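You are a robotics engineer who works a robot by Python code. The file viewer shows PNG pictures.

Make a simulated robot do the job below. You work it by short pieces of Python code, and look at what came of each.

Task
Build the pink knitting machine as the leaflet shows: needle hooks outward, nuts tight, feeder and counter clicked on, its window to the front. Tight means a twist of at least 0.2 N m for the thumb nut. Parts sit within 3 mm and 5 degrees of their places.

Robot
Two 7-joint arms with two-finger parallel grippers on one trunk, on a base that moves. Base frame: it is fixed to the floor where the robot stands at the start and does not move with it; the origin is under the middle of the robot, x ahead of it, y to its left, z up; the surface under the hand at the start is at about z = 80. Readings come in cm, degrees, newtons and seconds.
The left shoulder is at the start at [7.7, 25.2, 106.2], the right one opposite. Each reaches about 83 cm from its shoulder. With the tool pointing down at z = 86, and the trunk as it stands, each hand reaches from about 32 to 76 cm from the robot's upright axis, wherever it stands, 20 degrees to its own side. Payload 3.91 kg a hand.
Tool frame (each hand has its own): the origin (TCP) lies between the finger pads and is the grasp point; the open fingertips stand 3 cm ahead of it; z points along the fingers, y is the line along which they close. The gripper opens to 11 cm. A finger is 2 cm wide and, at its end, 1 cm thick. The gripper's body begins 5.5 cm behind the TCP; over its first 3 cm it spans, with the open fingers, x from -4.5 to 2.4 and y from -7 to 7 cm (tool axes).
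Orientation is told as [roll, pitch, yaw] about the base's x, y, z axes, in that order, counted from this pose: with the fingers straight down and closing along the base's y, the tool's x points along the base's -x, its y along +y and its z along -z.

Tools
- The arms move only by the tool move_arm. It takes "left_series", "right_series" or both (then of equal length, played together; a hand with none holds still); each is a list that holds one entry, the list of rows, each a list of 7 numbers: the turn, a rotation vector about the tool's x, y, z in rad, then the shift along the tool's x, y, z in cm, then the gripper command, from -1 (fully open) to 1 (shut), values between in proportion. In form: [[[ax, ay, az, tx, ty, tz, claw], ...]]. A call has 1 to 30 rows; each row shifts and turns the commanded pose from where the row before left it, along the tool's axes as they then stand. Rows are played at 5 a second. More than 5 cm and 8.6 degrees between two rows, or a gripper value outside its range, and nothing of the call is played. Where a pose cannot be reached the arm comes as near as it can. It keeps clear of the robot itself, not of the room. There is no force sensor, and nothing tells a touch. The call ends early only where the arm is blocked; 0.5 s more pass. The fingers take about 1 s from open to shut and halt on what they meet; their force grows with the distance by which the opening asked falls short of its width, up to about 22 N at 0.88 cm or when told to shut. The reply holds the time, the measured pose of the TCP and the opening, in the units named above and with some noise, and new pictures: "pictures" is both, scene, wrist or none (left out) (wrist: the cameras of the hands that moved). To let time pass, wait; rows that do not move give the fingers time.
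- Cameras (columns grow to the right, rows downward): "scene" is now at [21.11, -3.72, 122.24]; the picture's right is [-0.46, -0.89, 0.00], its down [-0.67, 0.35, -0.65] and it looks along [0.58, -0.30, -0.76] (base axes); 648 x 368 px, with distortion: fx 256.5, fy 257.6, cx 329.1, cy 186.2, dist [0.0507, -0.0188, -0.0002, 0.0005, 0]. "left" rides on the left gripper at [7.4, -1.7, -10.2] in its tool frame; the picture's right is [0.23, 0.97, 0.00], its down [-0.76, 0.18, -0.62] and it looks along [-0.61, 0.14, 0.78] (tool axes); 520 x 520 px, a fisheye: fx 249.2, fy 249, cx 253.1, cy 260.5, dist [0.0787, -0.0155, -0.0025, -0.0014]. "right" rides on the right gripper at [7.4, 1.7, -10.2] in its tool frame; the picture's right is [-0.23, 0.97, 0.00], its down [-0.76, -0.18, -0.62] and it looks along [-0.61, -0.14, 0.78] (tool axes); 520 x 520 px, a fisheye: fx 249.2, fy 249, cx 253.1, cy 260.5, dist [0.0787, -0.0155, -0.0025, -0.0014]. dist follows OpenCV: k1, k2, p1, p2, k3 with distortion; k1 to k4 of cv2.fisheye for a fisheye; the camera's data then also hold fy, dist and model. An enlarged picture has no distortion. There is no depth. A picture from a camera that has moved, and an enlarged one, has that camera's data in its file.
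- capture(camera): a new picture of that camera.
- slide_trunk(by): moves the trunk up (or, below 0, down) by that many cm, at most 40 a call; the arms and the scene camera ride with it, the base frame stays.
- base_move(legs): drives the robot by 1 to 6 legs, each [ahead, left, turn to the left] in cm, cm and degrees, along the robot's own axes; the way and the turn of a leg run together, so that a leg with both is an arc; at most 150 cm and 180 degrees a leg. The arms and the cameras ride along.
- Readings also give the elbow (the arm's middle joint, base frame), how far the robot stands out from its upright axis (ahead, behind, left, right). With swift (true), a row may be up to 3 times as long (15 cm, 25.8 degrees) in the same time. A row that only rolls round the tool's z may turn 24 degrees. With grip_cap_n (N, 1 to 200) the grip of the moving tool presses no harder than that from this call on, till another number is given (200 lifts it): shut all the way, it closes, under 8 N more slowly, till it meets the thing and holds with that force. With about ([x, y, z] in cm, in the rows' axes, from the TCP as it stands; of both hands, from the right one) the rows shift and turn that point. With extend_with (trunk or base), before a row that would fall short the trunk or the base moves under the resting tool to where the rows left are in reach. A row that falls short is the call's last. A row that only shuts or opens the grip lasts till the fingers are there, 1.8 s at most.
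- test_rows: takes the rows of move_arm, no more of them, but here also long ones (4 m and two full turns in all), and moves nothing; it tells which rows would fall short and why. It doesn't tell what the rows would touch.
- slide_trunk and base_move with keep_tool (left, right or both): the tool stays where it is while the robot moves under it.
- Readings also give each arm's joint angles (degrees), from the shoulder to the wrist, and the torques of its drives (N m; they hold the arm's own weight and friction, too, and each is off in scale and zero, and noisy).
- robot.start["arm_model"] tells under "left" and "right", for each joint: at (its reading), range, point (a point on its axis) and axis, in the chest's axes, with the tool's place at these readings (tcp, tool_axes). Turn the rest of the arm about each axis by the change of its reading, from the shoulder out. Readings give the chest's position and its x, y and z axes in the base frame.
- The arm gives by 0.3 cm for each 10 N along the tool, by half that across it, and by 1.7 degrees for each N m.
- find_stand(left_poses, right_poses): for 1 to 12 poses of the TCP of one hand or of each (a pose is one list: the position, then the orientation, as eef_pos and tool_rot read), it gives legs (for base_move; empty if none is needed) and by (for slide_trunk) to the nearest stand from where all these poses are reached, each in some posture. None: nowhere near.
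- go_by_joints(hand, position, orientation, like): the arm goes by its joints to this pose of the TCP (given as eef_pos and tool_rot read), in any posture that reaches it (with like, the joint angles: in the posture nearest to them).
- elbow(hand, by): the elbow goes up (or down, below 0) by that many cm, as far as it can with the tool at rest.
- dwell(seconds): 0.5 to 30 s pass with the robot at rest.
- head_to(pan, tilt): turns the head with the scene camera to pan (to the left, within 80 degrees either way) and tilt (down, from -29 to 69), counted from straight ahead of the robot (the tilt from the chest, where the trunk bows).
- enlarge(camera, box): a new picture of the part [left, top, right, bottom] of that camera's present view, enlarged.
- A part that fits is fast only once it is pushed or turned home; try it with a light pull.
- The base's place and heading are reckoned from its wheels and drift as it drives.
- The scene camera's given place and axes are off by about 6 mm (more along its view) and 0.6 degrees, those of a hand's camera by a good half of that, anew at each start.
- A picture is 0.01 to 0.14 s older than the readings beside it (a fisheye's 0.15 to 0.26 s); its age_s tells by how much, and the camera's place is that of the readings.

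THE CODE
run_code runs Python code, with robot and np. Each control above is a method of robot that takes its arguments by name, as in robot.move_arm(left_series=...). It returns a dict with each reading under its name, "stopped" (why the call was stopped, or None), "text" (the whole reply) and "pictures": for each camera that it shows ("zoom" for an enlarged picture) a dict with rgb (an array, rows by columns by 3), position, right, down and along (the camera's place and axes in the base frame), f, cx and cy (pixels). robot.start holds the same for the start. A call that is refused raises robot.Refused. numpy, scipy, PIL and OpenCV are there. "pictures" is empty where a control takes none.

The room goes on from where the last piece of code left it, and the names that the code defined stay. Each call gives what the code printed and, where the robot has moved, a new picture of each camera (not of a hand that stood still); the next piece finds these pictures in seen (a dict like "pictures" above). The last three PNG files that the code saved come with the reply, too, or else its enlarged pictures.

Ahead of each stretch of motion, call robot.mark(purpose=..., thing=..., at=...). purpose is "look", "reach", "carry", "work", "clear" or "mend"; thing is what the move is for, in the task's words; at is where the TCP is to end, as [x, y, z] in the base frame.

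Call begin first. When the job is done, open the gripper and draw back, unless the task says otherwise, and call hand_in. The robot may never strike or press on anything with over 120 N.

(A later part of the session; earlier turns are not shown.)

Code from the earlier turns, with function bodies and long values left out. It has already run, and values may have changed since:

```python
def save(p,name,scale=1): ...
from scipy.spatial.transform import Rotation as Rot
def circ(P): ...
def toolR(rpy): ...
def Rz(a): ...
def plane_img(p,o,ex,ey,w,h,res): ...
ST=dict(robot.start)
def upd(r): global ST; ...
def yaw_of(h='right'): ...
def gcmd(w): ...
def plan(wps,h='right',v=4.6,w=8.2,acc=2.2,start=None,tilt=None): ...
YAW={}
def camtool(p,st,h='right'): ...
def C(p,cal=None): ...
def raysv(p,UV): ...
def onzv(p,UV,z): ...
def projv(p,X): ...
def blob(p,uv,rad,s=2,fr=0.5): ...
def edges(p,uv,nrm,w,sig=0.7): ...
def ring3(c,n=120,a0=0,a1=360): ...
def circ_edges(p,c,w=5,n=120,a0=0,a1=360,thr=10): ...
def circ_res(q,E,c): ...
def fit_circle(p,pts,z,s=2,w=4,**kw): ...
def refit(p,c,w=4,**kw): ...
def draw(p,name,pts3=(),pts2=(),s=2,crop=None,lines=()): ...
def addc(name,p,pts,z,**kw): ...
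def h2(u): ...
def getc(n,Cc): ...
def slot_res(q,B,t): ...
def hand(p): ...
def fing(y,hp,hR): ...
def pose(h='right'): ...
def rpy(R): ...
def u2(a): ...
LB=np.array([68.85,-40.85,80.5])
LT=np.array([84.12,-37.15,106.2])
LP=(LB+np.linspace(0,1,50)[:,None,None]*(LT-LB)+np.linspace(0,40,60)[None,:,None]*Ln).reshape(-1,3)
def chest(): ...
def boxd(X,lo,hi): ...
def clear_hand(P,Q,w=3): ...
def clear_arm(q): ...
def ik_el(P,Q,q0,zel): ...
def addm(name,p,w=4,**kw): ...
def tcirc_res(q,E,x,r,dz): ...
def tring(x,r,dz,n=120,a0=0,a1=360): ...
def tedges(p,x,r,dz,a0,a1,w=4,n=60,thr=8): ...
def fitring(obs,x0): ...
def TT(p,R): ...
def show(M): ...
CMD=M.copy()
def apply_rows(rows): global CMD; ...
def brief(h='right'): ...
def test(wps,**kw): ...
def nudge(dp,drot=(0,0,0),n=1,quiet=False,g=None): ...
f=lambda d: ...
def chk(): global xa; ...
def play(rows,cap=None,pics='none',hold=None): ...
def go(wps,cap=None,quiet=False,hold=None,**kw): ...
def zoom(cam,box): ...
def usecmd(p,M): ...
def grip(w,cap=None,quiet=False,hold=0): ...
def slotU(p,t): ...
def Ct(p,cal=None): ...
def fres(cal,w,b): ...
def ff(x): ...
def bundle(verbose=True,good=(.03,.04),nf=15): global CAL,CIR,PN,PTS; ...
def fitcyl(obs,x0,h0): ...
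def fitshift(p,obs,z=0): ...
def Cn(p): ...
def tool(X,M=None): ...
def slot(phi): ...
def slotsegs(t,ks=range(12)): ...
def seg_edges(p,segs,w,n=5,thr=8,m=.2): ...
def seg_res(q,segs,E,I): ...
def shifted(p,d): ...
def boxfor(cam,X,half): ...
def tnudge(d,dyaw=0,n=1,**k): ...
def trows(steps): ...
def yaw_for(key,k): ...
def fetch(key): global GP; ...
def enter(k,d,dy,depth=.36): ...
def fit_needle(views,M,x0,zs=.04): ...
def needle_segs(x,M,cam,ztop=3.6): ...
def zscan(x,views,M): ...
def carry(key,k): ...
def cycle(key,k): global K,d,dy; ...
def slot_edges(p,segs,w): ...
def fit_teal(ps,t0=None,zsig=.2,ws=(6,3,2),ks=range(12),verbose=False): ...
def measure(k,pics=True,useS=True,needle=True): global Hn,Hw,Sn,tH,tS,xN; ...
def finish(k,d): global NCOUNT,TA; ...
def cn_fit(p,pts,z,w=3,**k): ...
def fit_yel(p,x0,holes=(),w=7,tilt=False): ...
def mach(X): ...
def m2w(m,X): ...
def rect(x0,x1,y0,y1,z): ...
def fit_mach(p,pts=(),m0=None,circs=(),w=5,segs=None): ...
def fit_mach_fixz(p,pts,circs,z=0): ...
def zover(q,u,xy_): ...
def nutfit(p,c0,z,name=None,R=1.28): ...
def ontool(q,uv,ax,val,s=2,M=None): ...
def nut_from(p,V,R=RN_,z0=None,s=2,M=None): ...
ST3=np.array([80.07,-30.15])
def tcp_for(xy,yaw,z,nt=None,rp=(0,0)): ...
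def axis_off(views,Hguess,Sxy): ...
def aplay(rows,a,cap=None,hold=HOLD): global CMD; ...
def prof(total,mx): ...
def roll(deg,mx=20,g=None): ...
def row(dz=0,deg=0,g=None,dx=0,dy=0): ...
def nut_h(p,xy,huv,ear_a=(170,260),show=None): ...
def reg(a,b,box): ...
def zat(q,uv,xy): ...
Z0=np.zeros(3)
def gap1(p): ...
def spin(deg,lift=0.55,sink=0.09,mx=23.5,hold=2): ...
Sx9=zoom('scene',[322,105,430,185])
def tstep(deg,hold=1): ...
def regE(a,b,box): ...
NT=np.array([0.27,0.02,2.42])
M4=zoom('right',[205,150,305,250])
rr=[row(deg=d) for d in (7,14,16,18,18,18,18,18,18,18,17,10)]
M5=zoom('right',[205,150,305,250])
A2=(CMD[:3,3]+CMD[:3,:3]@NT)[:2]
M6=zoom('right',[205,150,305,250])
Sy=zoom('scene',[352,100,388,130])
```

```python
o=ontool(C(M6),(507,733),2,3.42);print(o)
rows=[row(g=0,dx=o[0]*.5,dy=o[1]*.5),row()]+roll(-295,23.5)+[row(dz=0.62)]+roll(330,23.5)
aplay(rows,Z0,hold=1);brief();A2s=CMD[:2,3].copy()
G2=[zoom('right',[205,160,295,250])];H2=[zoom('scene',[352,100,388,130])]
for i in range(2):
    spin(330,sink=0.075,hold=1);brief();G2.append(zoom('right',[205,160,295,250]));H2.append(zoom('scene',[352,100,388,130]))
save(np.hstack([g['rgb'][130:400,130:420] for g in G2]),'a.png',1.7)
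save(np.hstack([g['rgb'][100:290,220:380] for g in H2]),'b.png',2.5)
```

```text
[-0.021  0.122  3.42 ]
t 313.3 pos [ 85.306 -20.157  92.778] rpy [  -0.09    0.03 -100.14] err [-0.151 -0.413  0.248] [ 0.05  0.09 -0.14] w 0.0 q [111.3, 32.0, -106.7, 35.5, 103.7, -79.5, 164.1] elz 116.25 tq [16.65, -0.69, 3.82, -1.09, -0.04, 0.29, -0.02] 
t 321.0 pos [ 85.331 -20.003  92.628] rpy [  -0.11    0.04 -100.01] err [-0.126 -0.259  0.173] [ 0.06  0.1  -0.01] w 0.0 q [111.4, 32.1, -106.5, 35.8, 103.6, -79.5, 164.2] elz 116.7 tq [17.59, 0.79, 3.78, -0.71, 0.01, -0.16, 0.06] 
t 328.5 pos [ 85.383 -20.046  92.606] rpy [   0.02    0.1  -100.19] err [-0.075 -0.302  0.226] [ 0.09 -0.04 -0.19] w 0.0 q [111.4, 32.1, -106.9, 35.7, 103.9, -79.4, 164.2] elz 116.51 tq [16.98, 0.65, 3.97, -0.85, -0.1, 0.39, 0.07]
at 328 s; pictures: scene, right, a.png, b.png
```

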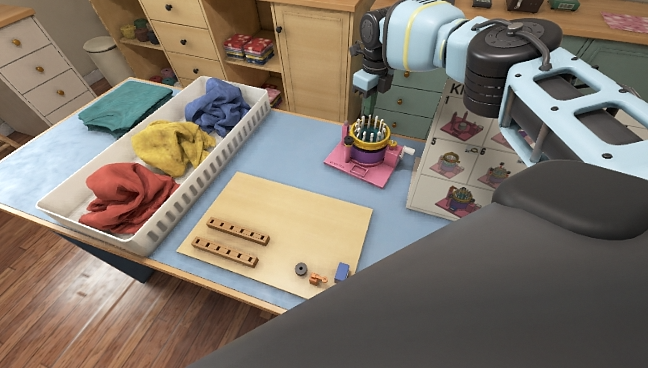

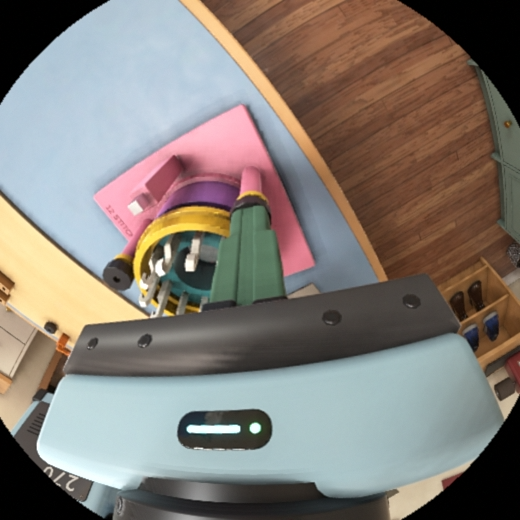

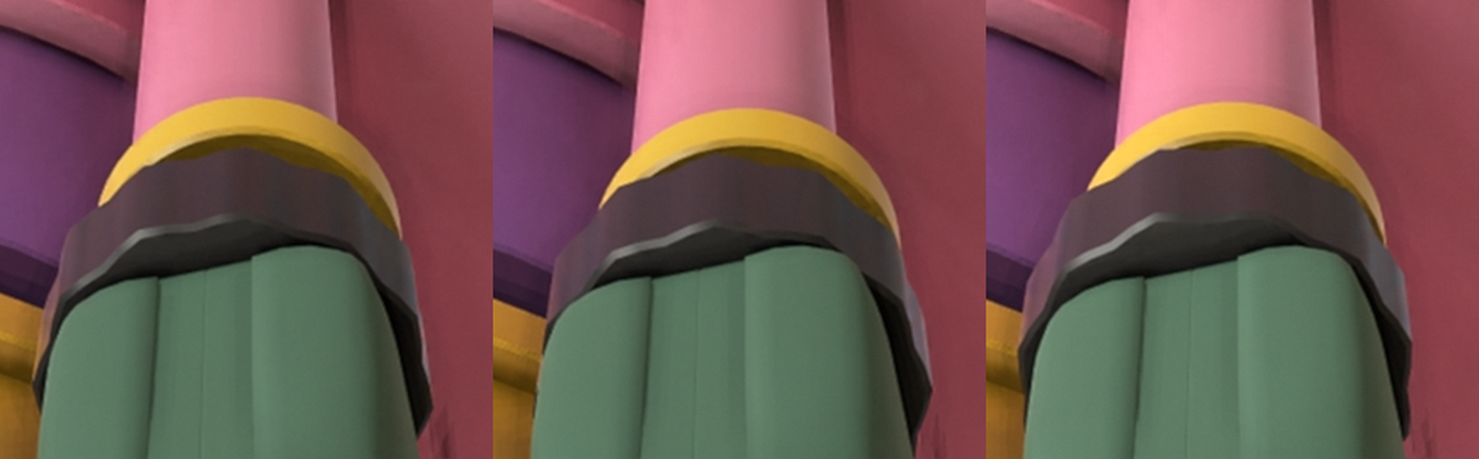

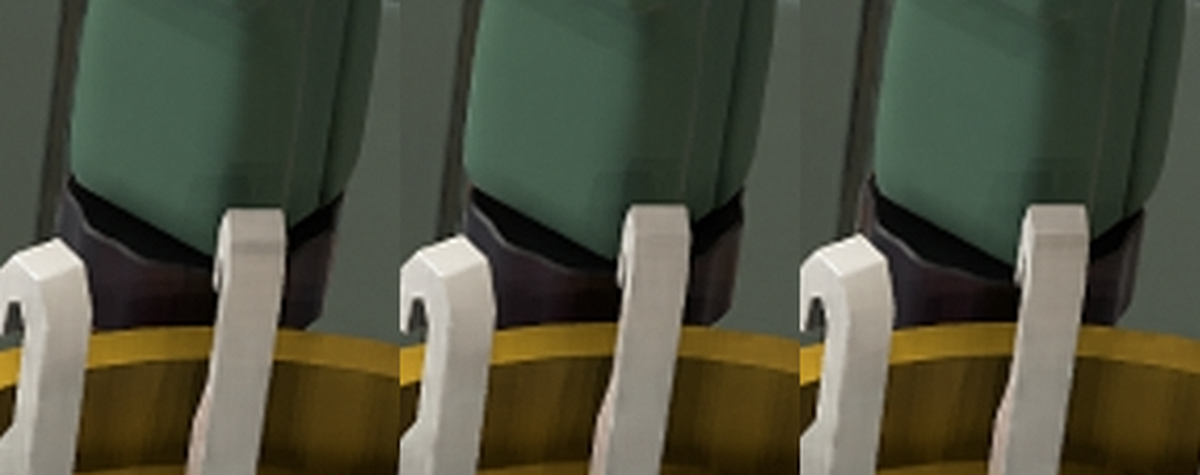

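```python
spin(330,sink=0.075,hold=1);brief();G2.append(zoom('right',[205,160,295,250]));H2.append(zoom('scene',[352,100,388,130]))
save(G2[-1],'a.png',2)
save(np.hstack([g['rgb'][100:290,220:380] for g in H2]),'b.png',2.5)
```

```text
t 336.3 pos [ 85.368 -20.099  92.451] rpy [   0.09   -0.03 -100.22] err [-0.089 -0.356  0.146] [-0.04 -0.09 -0.22] w 0.0 q [111.5, 32.4, -105.7, 36.4, 102.7, -79.7, 164.7] elz 116.59 tq [17.41, 0.68, 4.23, -0.98, 0.0, 0.01, -0.02]
at 336 s; pictures: scene, a.png, b.png
```

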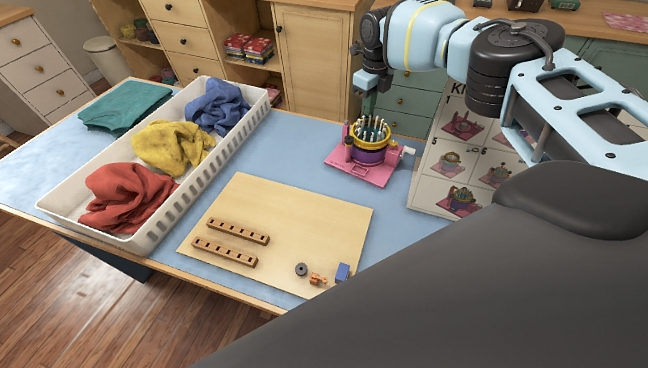

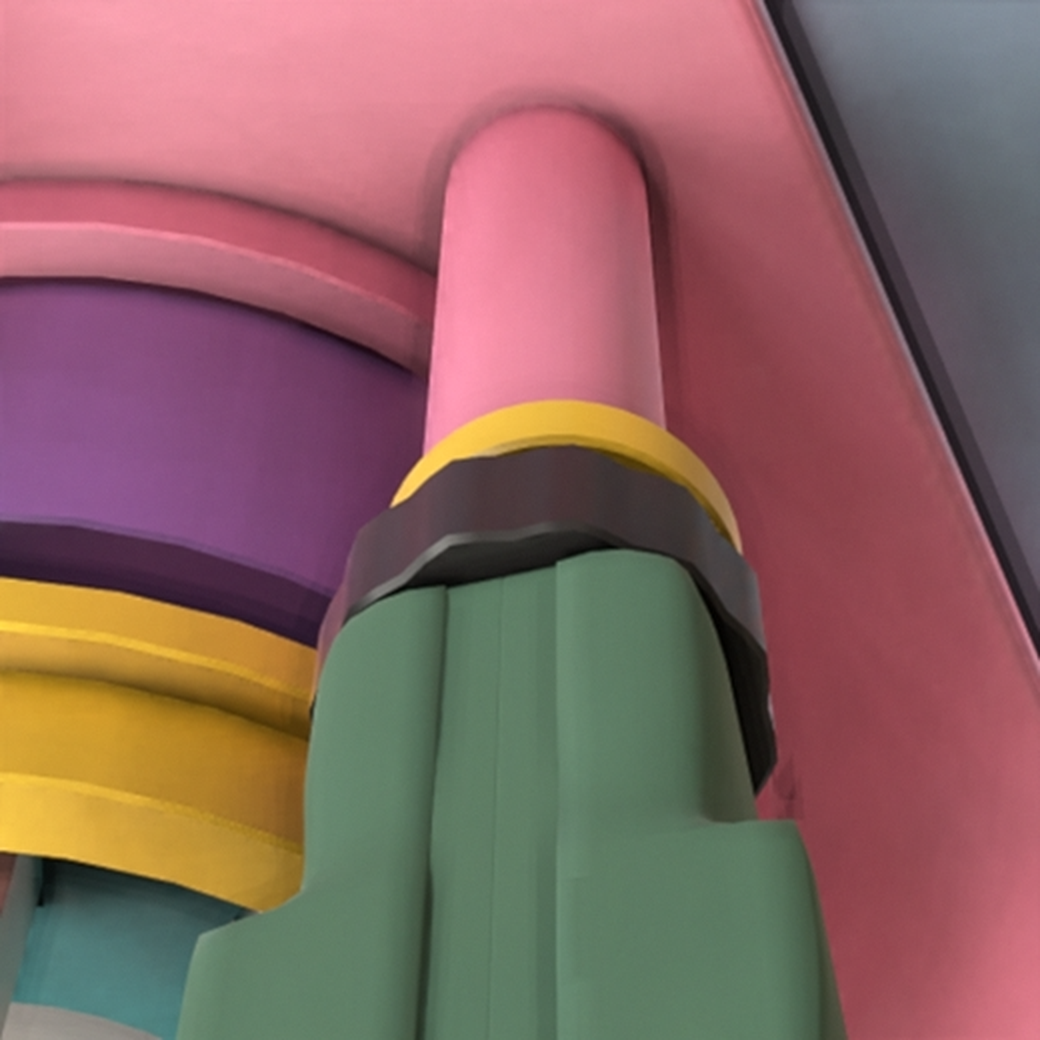

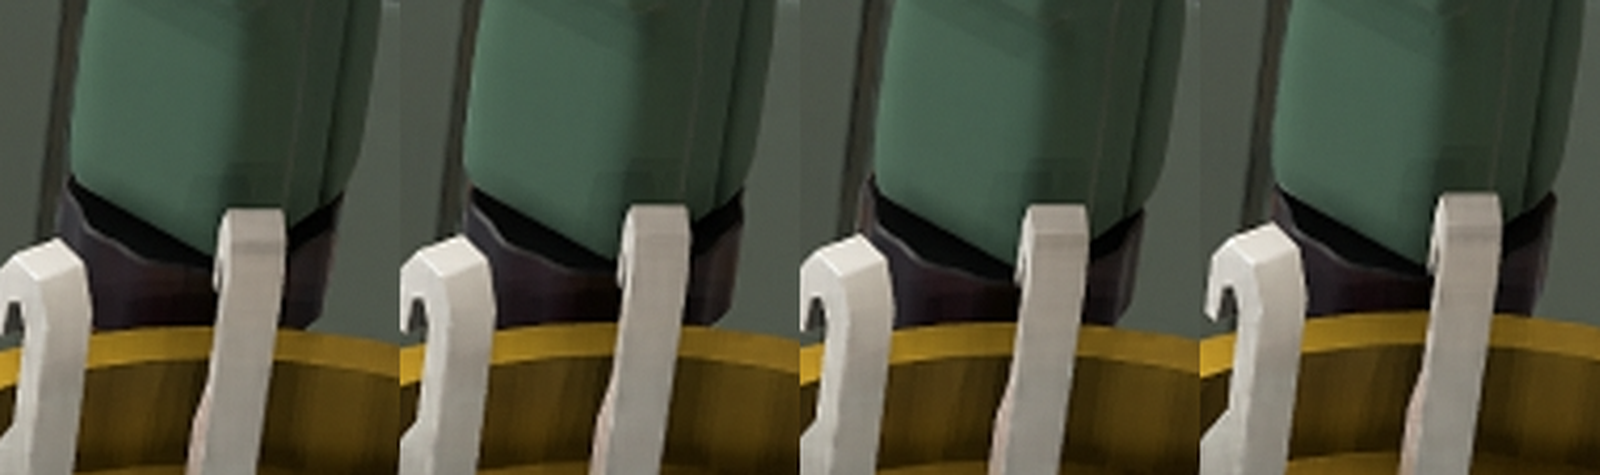

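```python
aplay([row(dz=-0.55)]+roll(-280,23.5)+[row(dz=0.58)]+roll(121,22),Z0,hold=0);brief()
NT=np.array([0.48,0.0,2.42])
P=tcp_for(A2s,YAW['right'],91.72-2.42);print(P,CMD[:3,3],YAW['right'])
y=YAW['right'];z=CMD[2,3]
go([dict(dp=[0,0,0.55],yaw=y,g=0,stop=True),dict(p=[P[0],P[1],z+0.55],yaw=y,g=3.2,stop=True)],hold=2)
M7=zoom('right',[205,150,305,250]);save(M7,'a.png',2)
```

```text
t 341.1 pos [ 85.44  -19.665  92.507] rpy [-0.13  0.28 59.12] err [-0.017  0.078  0.232] [-0.31  0.03  0.12] w 0.0 q [109.5, 32.5, -100.2, 35.9, 98.0, -81.5, 5.6] elz 116.07 tq [17.17, 0.88, 4.16, -0.59, -0.14, 0.4, 0.03] 
[ 85.704 -19.332  91.72 ] [ 85.457 -19.744  92.275] 58.999999999999815
t 342.0 pos [ 85.767 -19.234  92.872] rpy [-0.02  0.22 58.93] err [0.063 0.099 0.047] [-0.2   0.09 -0.07] w 3.2 q [109.5, 30.9, -99.7, 32.6, 98.1, -82.2, 4.1] elz 115.65 tq [19.88, 1.18, 4.01, -0.49, -0.04, 0.0, 0.04]
at 342 s; pictures: scene, right, a.png
```

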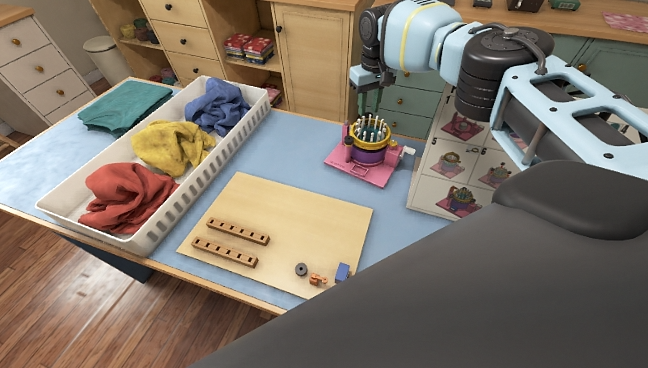

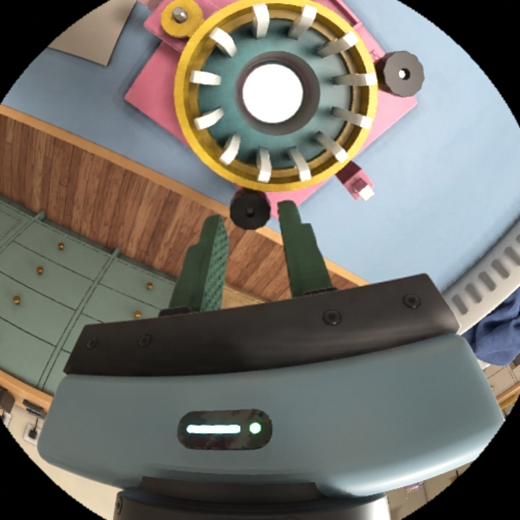

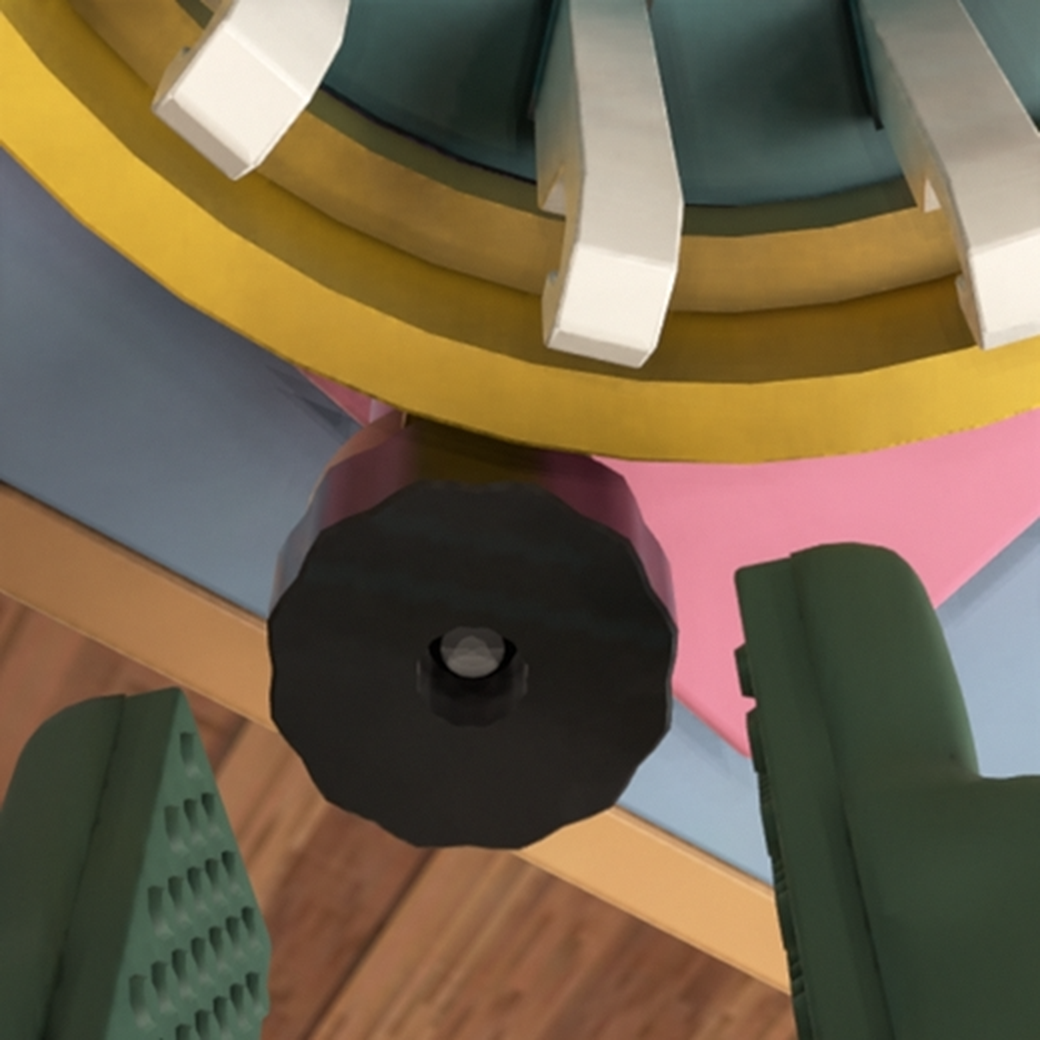

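```python
o=ontool(C(M7),(472,676),2,3.45);print(o)
aplay([row(dz=0.5,dx=(o[0]-NT[0])*.7,dy=o[1]*.7),row(dz=0.55),row(),row(g=0),row()],NT,hold=0);brief()
L_=[zoom('right',[205,160,295,250])]
def twist(seq,stop=0.36):
    for ds in seq:
        aplay([row(deg=d) for d in ds],NT,hold=0);print(ST['time'],ST['right_grip_width'],ST['right_joint torques'],round(YAW['right'],1))
        L_.append(zoom('right',[205,160,295,250]))
        if ST['right_joint torques'][6]>stop:break
twist([(7,8,3),(7,8,3),(7,8,3)])
save(np.hstack([n['rgb'][150:460,140:420] for n in L_]),'a.png',1.4)
```

```text
[ 0.399 -0.005  3.45 ]
t 343.6 pos [ 85.841 -19.194  91.913] rpy [ 0.14  0.32 59.05] err [0.105 0.092 0.138] [-0.2   0.29  0.05] w 2.47 q [108.3, 29.7, -99.2, 30.1, 98.0, -81.5, 2.7] elz 115.17 tq [19.41, 2.37, 3.54, -1.36, -0.19, -0.24, -0.02] 
344.6 2.47 [19.44, 1.24, 3.55, -0.93, -0.09, -0.22, 0.14] 41.0
345.4 2.47 [19.9, 1.36, 3.78, -0.92, -0.1, -0.11, 0.16] 23.0
346.4 2.47 [19.37, 0.15, 4.57, -0.51, 0.18, 0.05, 0.21] 5.0
at 346 s; pictures: scene, right, a.png
```

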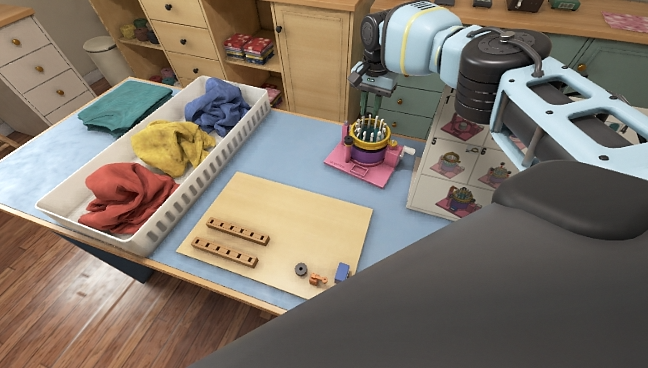

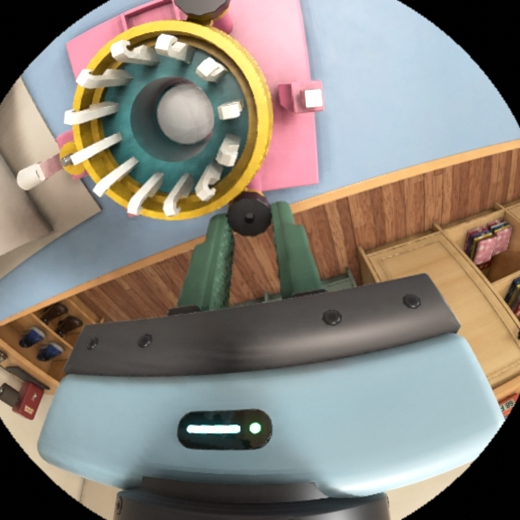

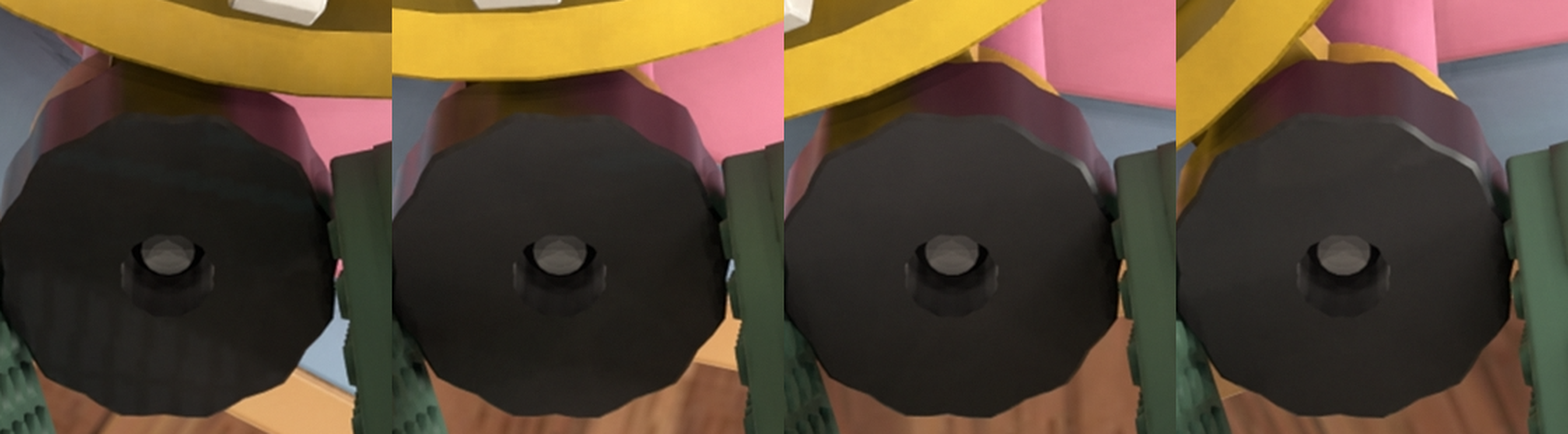

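```python
aplay([row(g=3.2),row()]+roll(-45,16)+[row(),row(g=0),row()],NT,hold=0);print(ST['time'],ST['right_grip_width'],ST['right_joint torques'],YAW['right'])
L_=[zoom('right',[205,160,295,250])]
twist([(6,6,3),(5,5,2),(4,4,2),(4,4,2)])
save(np.hstack([n['rgb'][150:460,140:420] for n in L_]),'a.png',1.15)
```

```text
348.9 2.38 [19.57, 2.28, 3.53, -1.32, -0.26, -0.08, 0.05] 49.99999999999982
349.9 2.38 [18.95, 1.39, 3.96, -1.43, -0.08, -0.08, 0.2] 35.0
351.4 2.38 [22.7, -0.63, 5.35, -0.78, 0.04, 0.1, 0.16] 23.0
352.4 2.38 [22.02, -1.15, 5.0, -0.72, 0.32, 0.39, 0.25] 13.0
353.3 2.38 [21.36, -1.74, 5.57, -0.8, 0.41, 0.34, 0.29] 3.0
at 353 s; pictures: scene, a.png
```

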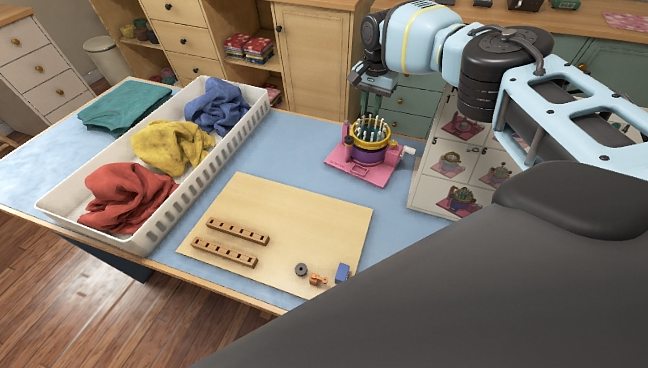

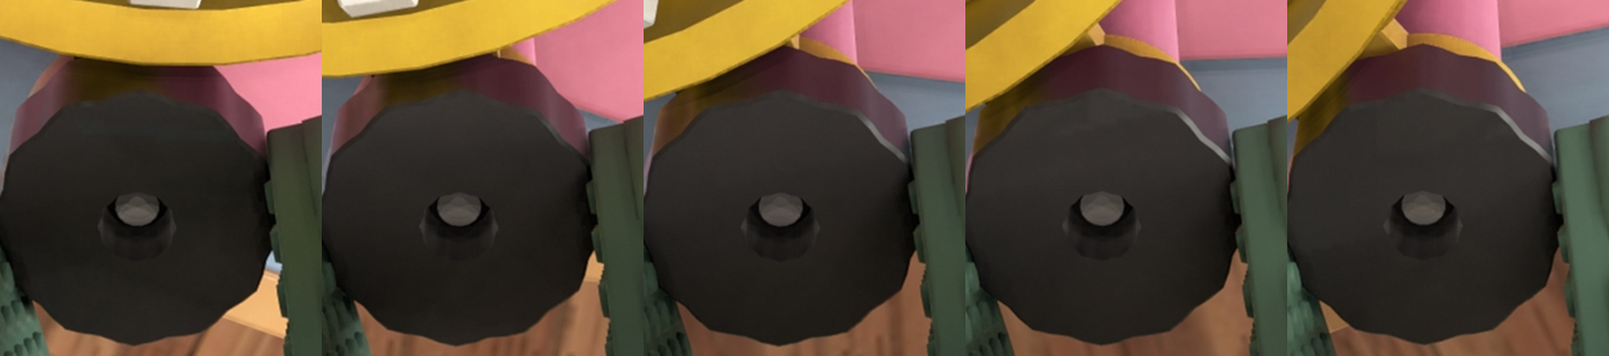

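```python
aplay([row(g=3.2),row()]+roll(-45,16)+[row(),row(g=0),row()],NT,hold=0);print(ST['time'],ST['right_grip_width'],ST['right_joint torques'],YAW['right'])
L_=[zoom('right',[205,160,295,250])]
twist([(5,5,2),(4,4,2)],stop=0.34)
save(np.hstack([n['rgb'][150:460,140:420] for n in L_]),'a.png',1.6)
```

```text
356.5 2.45 [17.96, -0.62, 3.69, 0.07, 0.27, -0.42, 0.0] 47.99999999999983
357.4 2.39 [18.26, -0.21, 4.07, -0.49, 0.4, -0.45, 0.24] 36.0
358.2 2.39 [18.58, -0.7, 4.45, 0.2, 0.51, -0.43, 0.3] 26.0
at 358 s; pictures: scene, right, a.png
```

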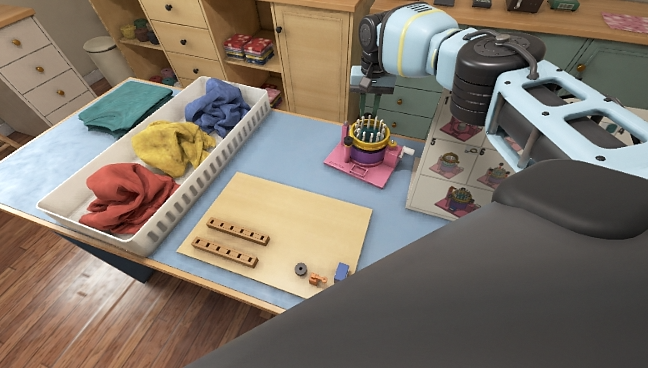

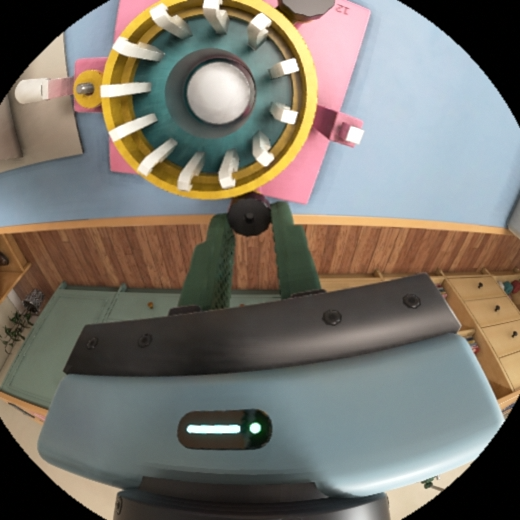

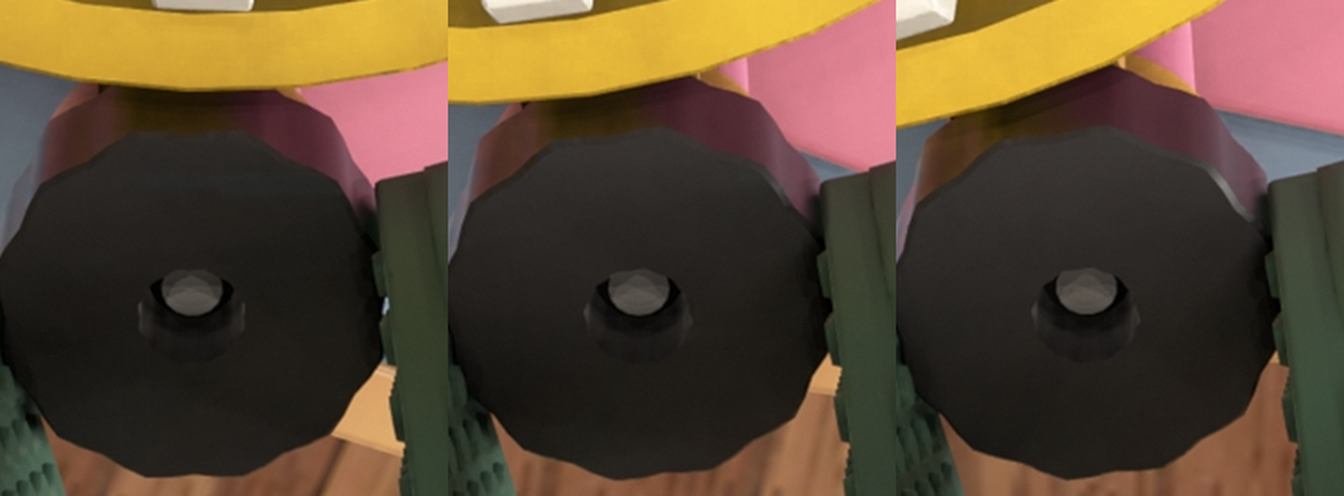

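```python
L_=[L_[-1]]
twist([(4,4,2)],stop=0.34)
save(np.hstack([n['rgb'][150:460,140:420] for n in L_]),'a.png',1.6)
Sy2=zoom('scene',[322,105,430,185]);save(Sy2,'b.png',2);brief()
print(reg(Sx9,Sy2,(80,250,200,310)),reg(Sx9,Sy2,(330,200,440,370)),reg(Sx9,Sy2,(520,150,640,370)))
```

```text
359.3 2.42 [18.38, -1.68, 3.95, -0.05, 0.54, -0.44, 0.26] 16.0
t 359.3 pos [ 86.192 -19.544  91.818] rpy [-0.23 -0.08 16.43] err [0.242 0.021 0.043] [-0.2  -0.14  0.43] w 2.42 q [107.7, 30.0, -99.4, 30.2, 97.9, -81.0, 45.1] elz 115.15 tq [18.38, -1.68, 3.95, -0.05, 0.54, -0.44, 0.26] 
[-1.35   1.114] [-1.723 -0.776] [-3.096  1.377]
at 359 s; pictures: scene, right, a.png, b.png
```

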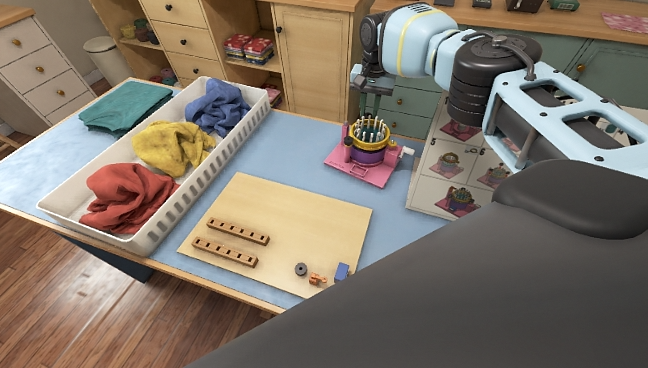

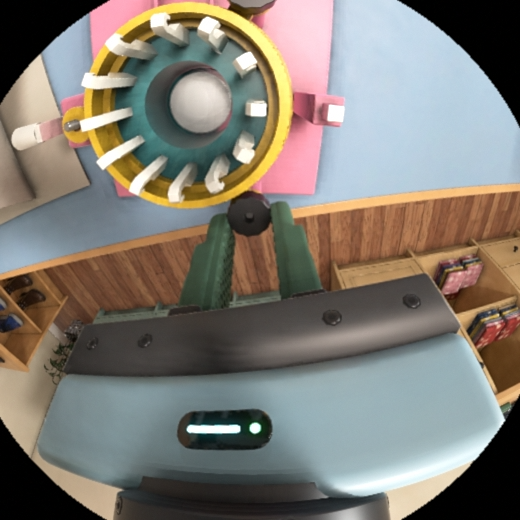

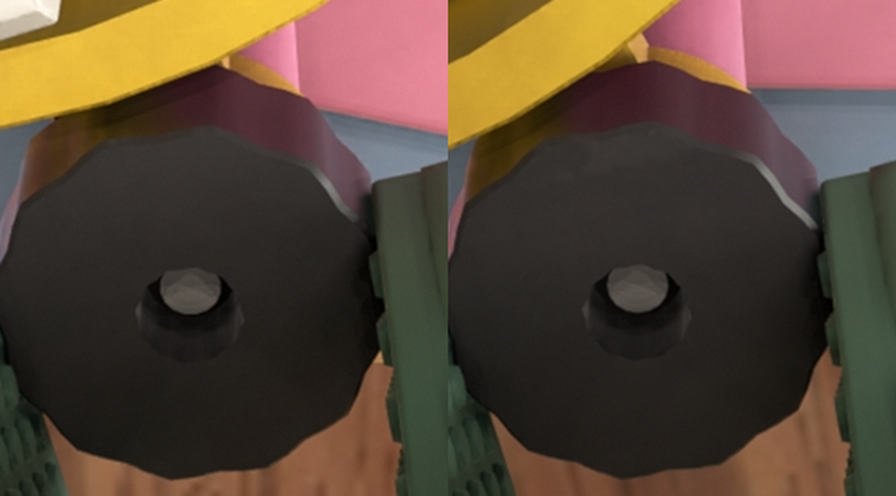

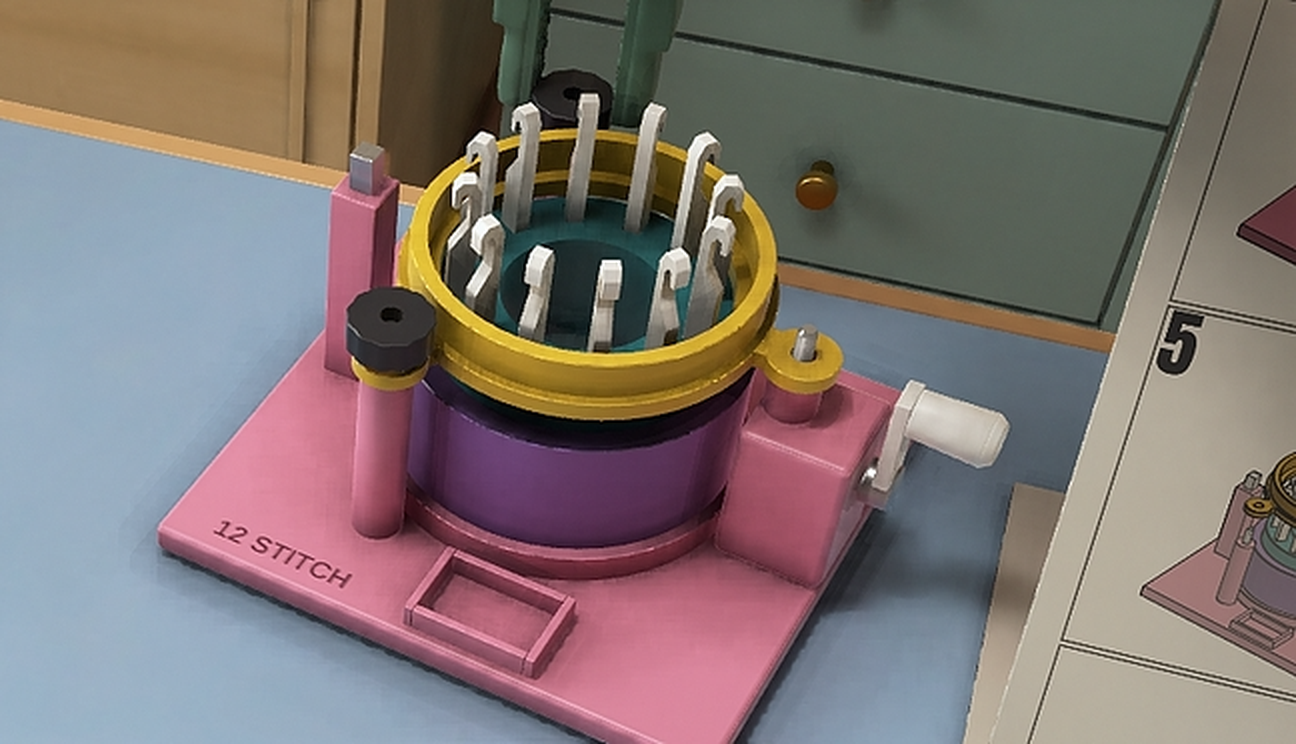

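```python
for i in range(3):
    upd(robot.dwell(seconds=0.5));print(ST['time'],ST['right_joint torques'])
print(ST['text'])
```

```text
359.8 [18.38, -1.24, 4.3, 0.39, 0.56, -0.34, 0.19]
360.3 [18.45, -1.37, 4.53, 0.22, 0.6, -0.29, 0.12]
360.8 [18.27, -2.0, 4.32, -0.11, 0.59, -0.56, 0.07]
time: 360.8
left_eef_pos: [4.97, -17.01, 124.69]
left_tool_rot: [-0.2, 0.0, 81.2]
left_grip_width: 11.01
left_joint angles: [154.6, 66.4, -85.3, 123.5, -48.8, 114.4, -93.2]
left_joint torques: [9.02, -6.04, 4.97, -4.87, -0.01, 0.06, 0.07]
left_elbow: [-22.58, -16.86, 129.0]
right_eef_pos: [86.01, -19.65, 91.92]
right_tool_rot: [-0.4, -0.1, 16.1]
right_grip_width: 2.42
right_joint angles: [107.7, 29.9, -99.4, 30.1, 97.9, -81.0, 45.5]
right_joint torques: [18.27, -2.0, 4.32, -0.11, 0.59, -0.56, 0.07]
right_elbow: [68.79, -44.68, 115.46]
trunk travel left (down, up): [-43.8, 7.6]
robot x, y, heading: [17.77, -57.53, 61.7]
stands out: [71.4, 28.0, 61.3, 48.0]
chest position: [19.21, -54.46, 118.81]
chest axes: [[0.4398, 0.8154, -0.3763], [-0.8801, 0.4749, 0.0003], [0.179, 0.331, 0.9265]]
head pan, tilt: [-28.0, 52.0]
at 361 s; pictures: scene
```

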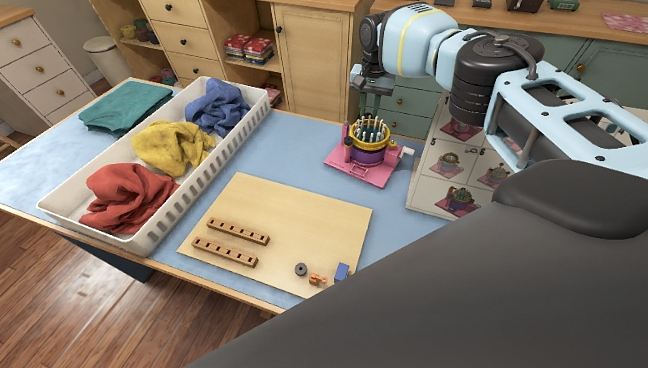

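```python
L_=[zoom('right',[205,160,295,250])]
twist([(4,5,3)],stop=0.34)
save(np.hstack([n['rgb'][150:460,140:420] for n in L_]),'a.png',1.6)
print(LB,LT,LP.shape)
```

```text
361.7 2.42 [18.17, -1.19, 4.56, -0.33, 0.59, -0.32, 0.31] 4.0
[ 68.85 -40.85  80.5 ] [ 84.12 -37.15 106.2 ] (3000, 3)
at 362 s; pictures: scene, right, a.png
```

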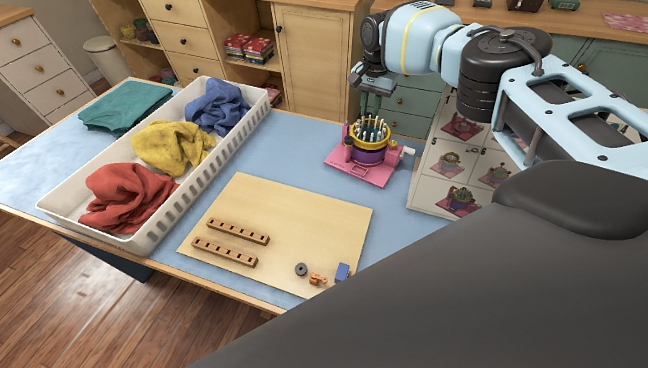

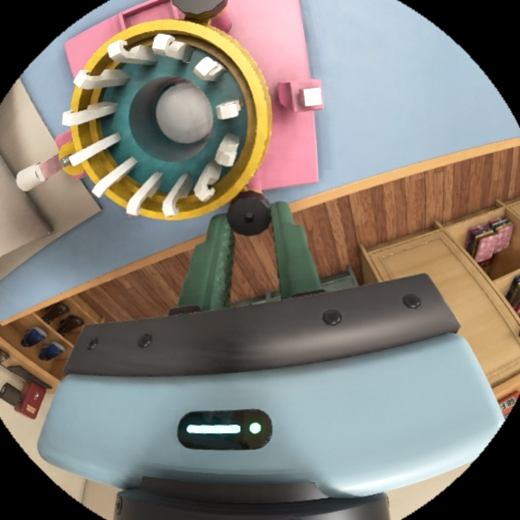

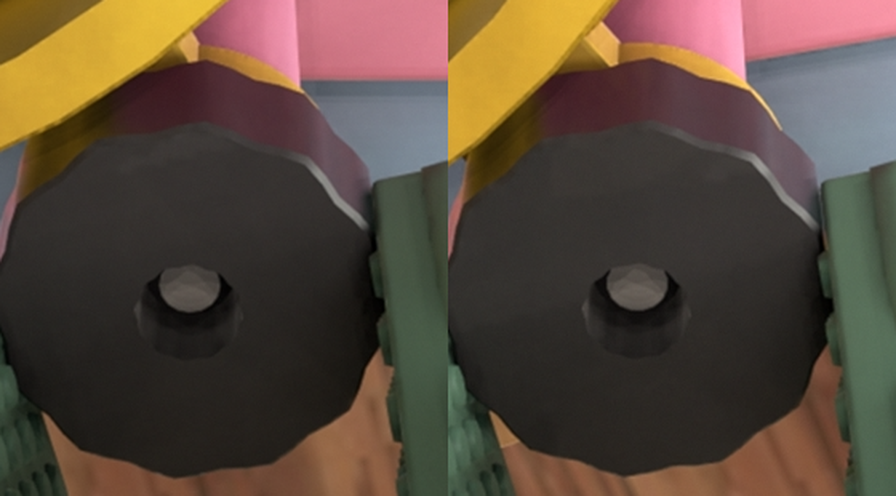

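```python
def Rt(yaw,tau,beta):
    """tool rolled to yaw, its top leaning by tau towards the world direction beta"""
    ax=np.array([-np.sin(np.radians(beta)),np.cos(np.radians(beta)),0]);return Rot.from_rotvec(ax*np.radians(tau)).as_matrix()@toolR([0,0,yaw])
LP0=LP.copy();LP=LP0+np.array([0,0.3,0])
ys=list(range(-90,136,15))
print('yaw   ',ys)
for tau,beta,d in [(0,93,0),(8,93,.5),(10,93,.5),(10,115,.5),(12,115,.5),(12,135,.5)]:
    out=[]
    for y in ys:
        R=Rt(y,tau,beta);tip=np.r_[ST3-d*np.array([np.cos(np.radians(beta)),np.sin(np.radians(beta))]),89.45+1.1*np.sin(np.radians(tau))];P=tip-3*R[:,2]
        out.append(min(clear_hand(P,R,0).values()))
    arm=[]
    for zel in (115,118,121):
        R=Rt(30,tau,beta);P=tip-3*R[:,2];q_,err,el=ik_el(P,R,np.array([116,50,-108,80,97,-75,54.]),zel);arm.append((round(clear_arm(q_),1),round(q_[6]+30)))
    print(tau,beta,d,np.round(out,1).tolist(),arm)
print('pinch, tool-fixed tilt')
for tau in (0,8,10,12,15):
    out=[];arm=[]
    for y in range(0,136,15):
        R=Rt(y,tau,y);P=np.r_[ST3,89.45]-R@np.array([-0.48,0,2.42]);out.append(min(clear_hand(P,R,3.2).values()))
        q_,err,el=ik_el(P,R,np.array([116,50,-108,80,97,-75,86.-y]),118);arm.append(clear_arm(q_))
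    print(tau,np.round(out,1).tolist(),np.round(arm,1).tolist())
```

```text
yaw    [-90, -75, -60, -45, -30, -15, 0, 15, 30, 45, 60, 75, 90, 105, 120, 135]
0 93 0 [2.4, 2.9, 1.9, 0.5, 0.0, 0.0, 0.7, 1.2, 0.8, 0.8, 1.6, 3.1, 1.5, -0.3, -2.3, -1.0] [(0.5, 87), (1.1, 87), (1.8, 86)]
8 93 0.5 [3.9, 3.6, 2.7, 1.3, 0.9, 1.3, 2.2, 1.9, 1.8, 2.2, 3.1, 3.9, 2.0, 0.1, -1.9, -1.1] [(0.9, 86), (1.5, 86), (2.0, 85)]
10 93 0.5 [4.3, 3.9, 3.0, 1.7, 1.2, 1.7, 2.6, 2.3, 2.1, 2.7, 3.6, 4.1, 2.2, 0.2, -1.5, -0.8] [(1.1, 86), (1.7, 86), (2.3, 85)]
10 115 0.5 [4.2, 3.9, 3.1, 1.8, 1.1, 1.6, 2.5, 2.3, 2.0, 2.5, 3.4, 4.5, 2.7, 0.8, -1.0, -1.3] [(1.6, 89), (2.1, 89), (2.7, 89)]
12 115 0.5 [4.4, 4.2, 3.4, 2.1, 1.3, 1.9, 2.8, 2.6, 2.3, 2.8, 3.8, 4.9, 3.1, 1.2, -0.5, -0.8] [(1.9, 89), (2.4, 89), (3.1, 89)]
12 135 0.5 [4.2, 4.1, 3.3, 2.1, 1.1, 1.5, 2.5, 2.4, 2.0, 2.5, 3.3, 4.6, 3.4, 1.6, -0.1, -1.1] [(2.3, 92), (2.8, 93), (3.4, 93)]
pinch, tool-fixed tilt
0 [0.8, 1.2, 0.6, 0.6, 1.4, 2.8, 1.3, -0.6, -2.2, -0.4] [1.0, 1.0, 1.0, 1.0, 0.9, 0.9, 0.8, 0.8, 0.7, 0.7]
8 [0.8, 1.2, 1.2, 1.9, 3.2, 3.2, 1.6, -0.0, -1.6, -1.8] [0.2, 0.2, 0.1, 0.1, 0.4, 0.7, 1.0, 1.3, 1.5, 1.7]
10 [0.8, 1.2, 1.4, 2.3, 3.7, 3.3, 1.8, 0.2, -1.3, -1.6] [0.1, 0.0, 0.0, 0.1, 0.4, 0.8, 1.2, 1.6, 1.9, 2.1]
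12 [0.8, 1.3, 1.6, 2.7, 4.2, 3.4, 2.0, 0.6, -0.8, -1.2] [0.0, 0.1, 0.0, 0.1, 0.4, 0.9, 1.4, 1.8, 2.2, 2.5]
15 [0.8, 1.3, 2.0, 3.4, 5.0, 3.7, 2.4, 1.1, 0.0, -0.5] [0.1, 0.2, 0.2, 0.1, 0.5, 1.2, 1.7, 2.2, 2.7, 3.0]
at 362 s; pictures: none, as the robot has not moved
```

```python
def sim_rows(rows,M=None):
    M=CMD.copy() if M is None else M.copy();out=[]
    for r_ in rows:
        M=M@TT(r_[3:6],Rot.from_rotvec(r_[:3]).as_matrix());out.append(M)
    return out
TL=(0,15)
R=toolR([0,15,109]);NT3=np.array([-0.45,0,3.0])+0.45*R[2];print(NT3,R[:,2])
n1=np.array([41.16,-28.94])
Pg=tcp_for(n1,109,82.05,nt=NT3,rp=TL);print(Pg)
y0=YAW['right']
wps=[dict(dp=[0,0,6.5],yaw=y0,g=3.3,b=1.5,v=3.5),dict(p=[64,-22.5,98],yaw=58,rp=(0,7),g=4,b=10),dict(p=Pg+[0,0,6],yaw=109,rp=TL,g=4,b=3),dict(p=Pg+[0,0,1.6],yaw=109,rp=TL,g=4,v=3)]
test(wps)
rows,k=plan(wps,'right',start=(CMD[:3,3].copy(),CMD[:3,:3].copy()))
print([ (M[:3,3].round(1).tolist(),round(min(clear_hand(M[:3,3],M[:3,:3]).values()),1)) for M in sim_rows(rows)])
```

```text
[-0.334  0.     2.565] [ 0.084 -0.245 -0.966]
[ 41.049 -28.617  84.614]
17 every row is in reach
[([86.0, -19.7, 93.2], np.float64(10.8)), ([86.0, -19.7, 96.4], np.float64(10.8)), ([83.7, -20.0, 98.2], np.float64(10.5)), ([80.4, -20.4, 98.2], np.float64(10.5)), ([77.1, -20.8, 98.2], np.float64(10.9)), ([73.8, -21.2, 98.1], np.float64(11.7)), ([70.5, -21.7, 98.0], np.float64(12.9)), ([67.2, -22.2, 97.7], np.float64(14.4)), ([63.7, -22.9, 97.2], np.float64(16.0)), ([60.2, -23.6, 96.5], np.float64(17.8)), ([56.7, -24.5, 95.6], np.float64(19.7)), ([53.1, -25.4, 94.5], np.float64(21.7)), ([49.4, -26.4, 93.3], np.float64(23.9)), ([45.8, -27.3, 92.1], np.float64(26.2)), ([42.2, -28.3, 90.7], np.float64(28.6)), ([41.0, -28.6, 87.6], np.float64(28.3)), ([41.0, -28.6,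 86.2], np.float64(27.7))]
at 362 s; pictures: scene
```

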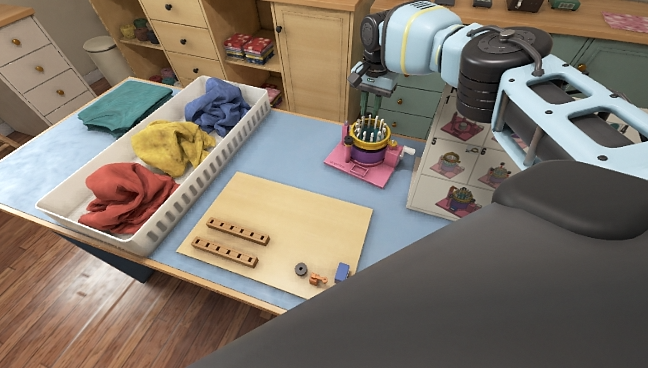

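```python
robot.mark(purpose='clear',thing='thumb nut',at=[float(CMD[0,3]),float(CMD[1,3]),98.0])
aplay([row(g=3.4)],NT,hold=0)
robot.mark(purpose='reach',thing='thumb nut',at=[float(x) for x in Pg])
wps[0]['g']=3.4
go(wps,hold=1)
r=upd(robot.elbow(hand='right',by=8));print(r['text'][:300]);brief()
K1=zoom('right',[195,150,305,260]);save(K1,'a.png',2)
save(zoom('scene',[322,105,430,185]),'b.png',2)
```

```text
t 366.4 pos [ 40.978 -28.65   86.034] rpy [ -0.07  15.13 109.11] err [-0.07  -0.033 -0.18 ] [-0.1  -0.11  0.13] w 3.92 q [108.7, 17.8, -109.3, 107.3, 90.7, -82.8, 41.9] elz 114.72 tq [15.04, 0.49, 7.38, 0.95, 0.09, -0.12, 0.05] 
time: 367.6
left_eef_pos: [4.87, -16.95, 124.66]
left_tool_rot: [-0.2, 0.0, 81.2]
left_grip_width: 11.01
left_joint angles: [154.5, 66.5, -85.4, 123.6, -48.9, 114.3, -93.3]
left_joint torques: [9.61, -6.3, 5.32, -4.82, 0.12, 0.08, 0.06]
left_elbow: [-22.42, -16.74, 129.13]
right_eef_pos: [41.18, -28
t 367.6 pos [ 40.94  -28.517  86.015] rpy [ -0.01  15.09 109.05] err [-0.109  0.1   -0.199] [-0.08 -0.03  0.05] w 3.92 q [121.7, 10.6, -125.4, 106.7, 101.9, -66.4, 39.8] elz 122.19 tq [15.4, 1.44, 6.59, 0.05, 0.05, -0.27, 0.03]
at 368 s; pictures: scene, right, a.png, b.png
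```

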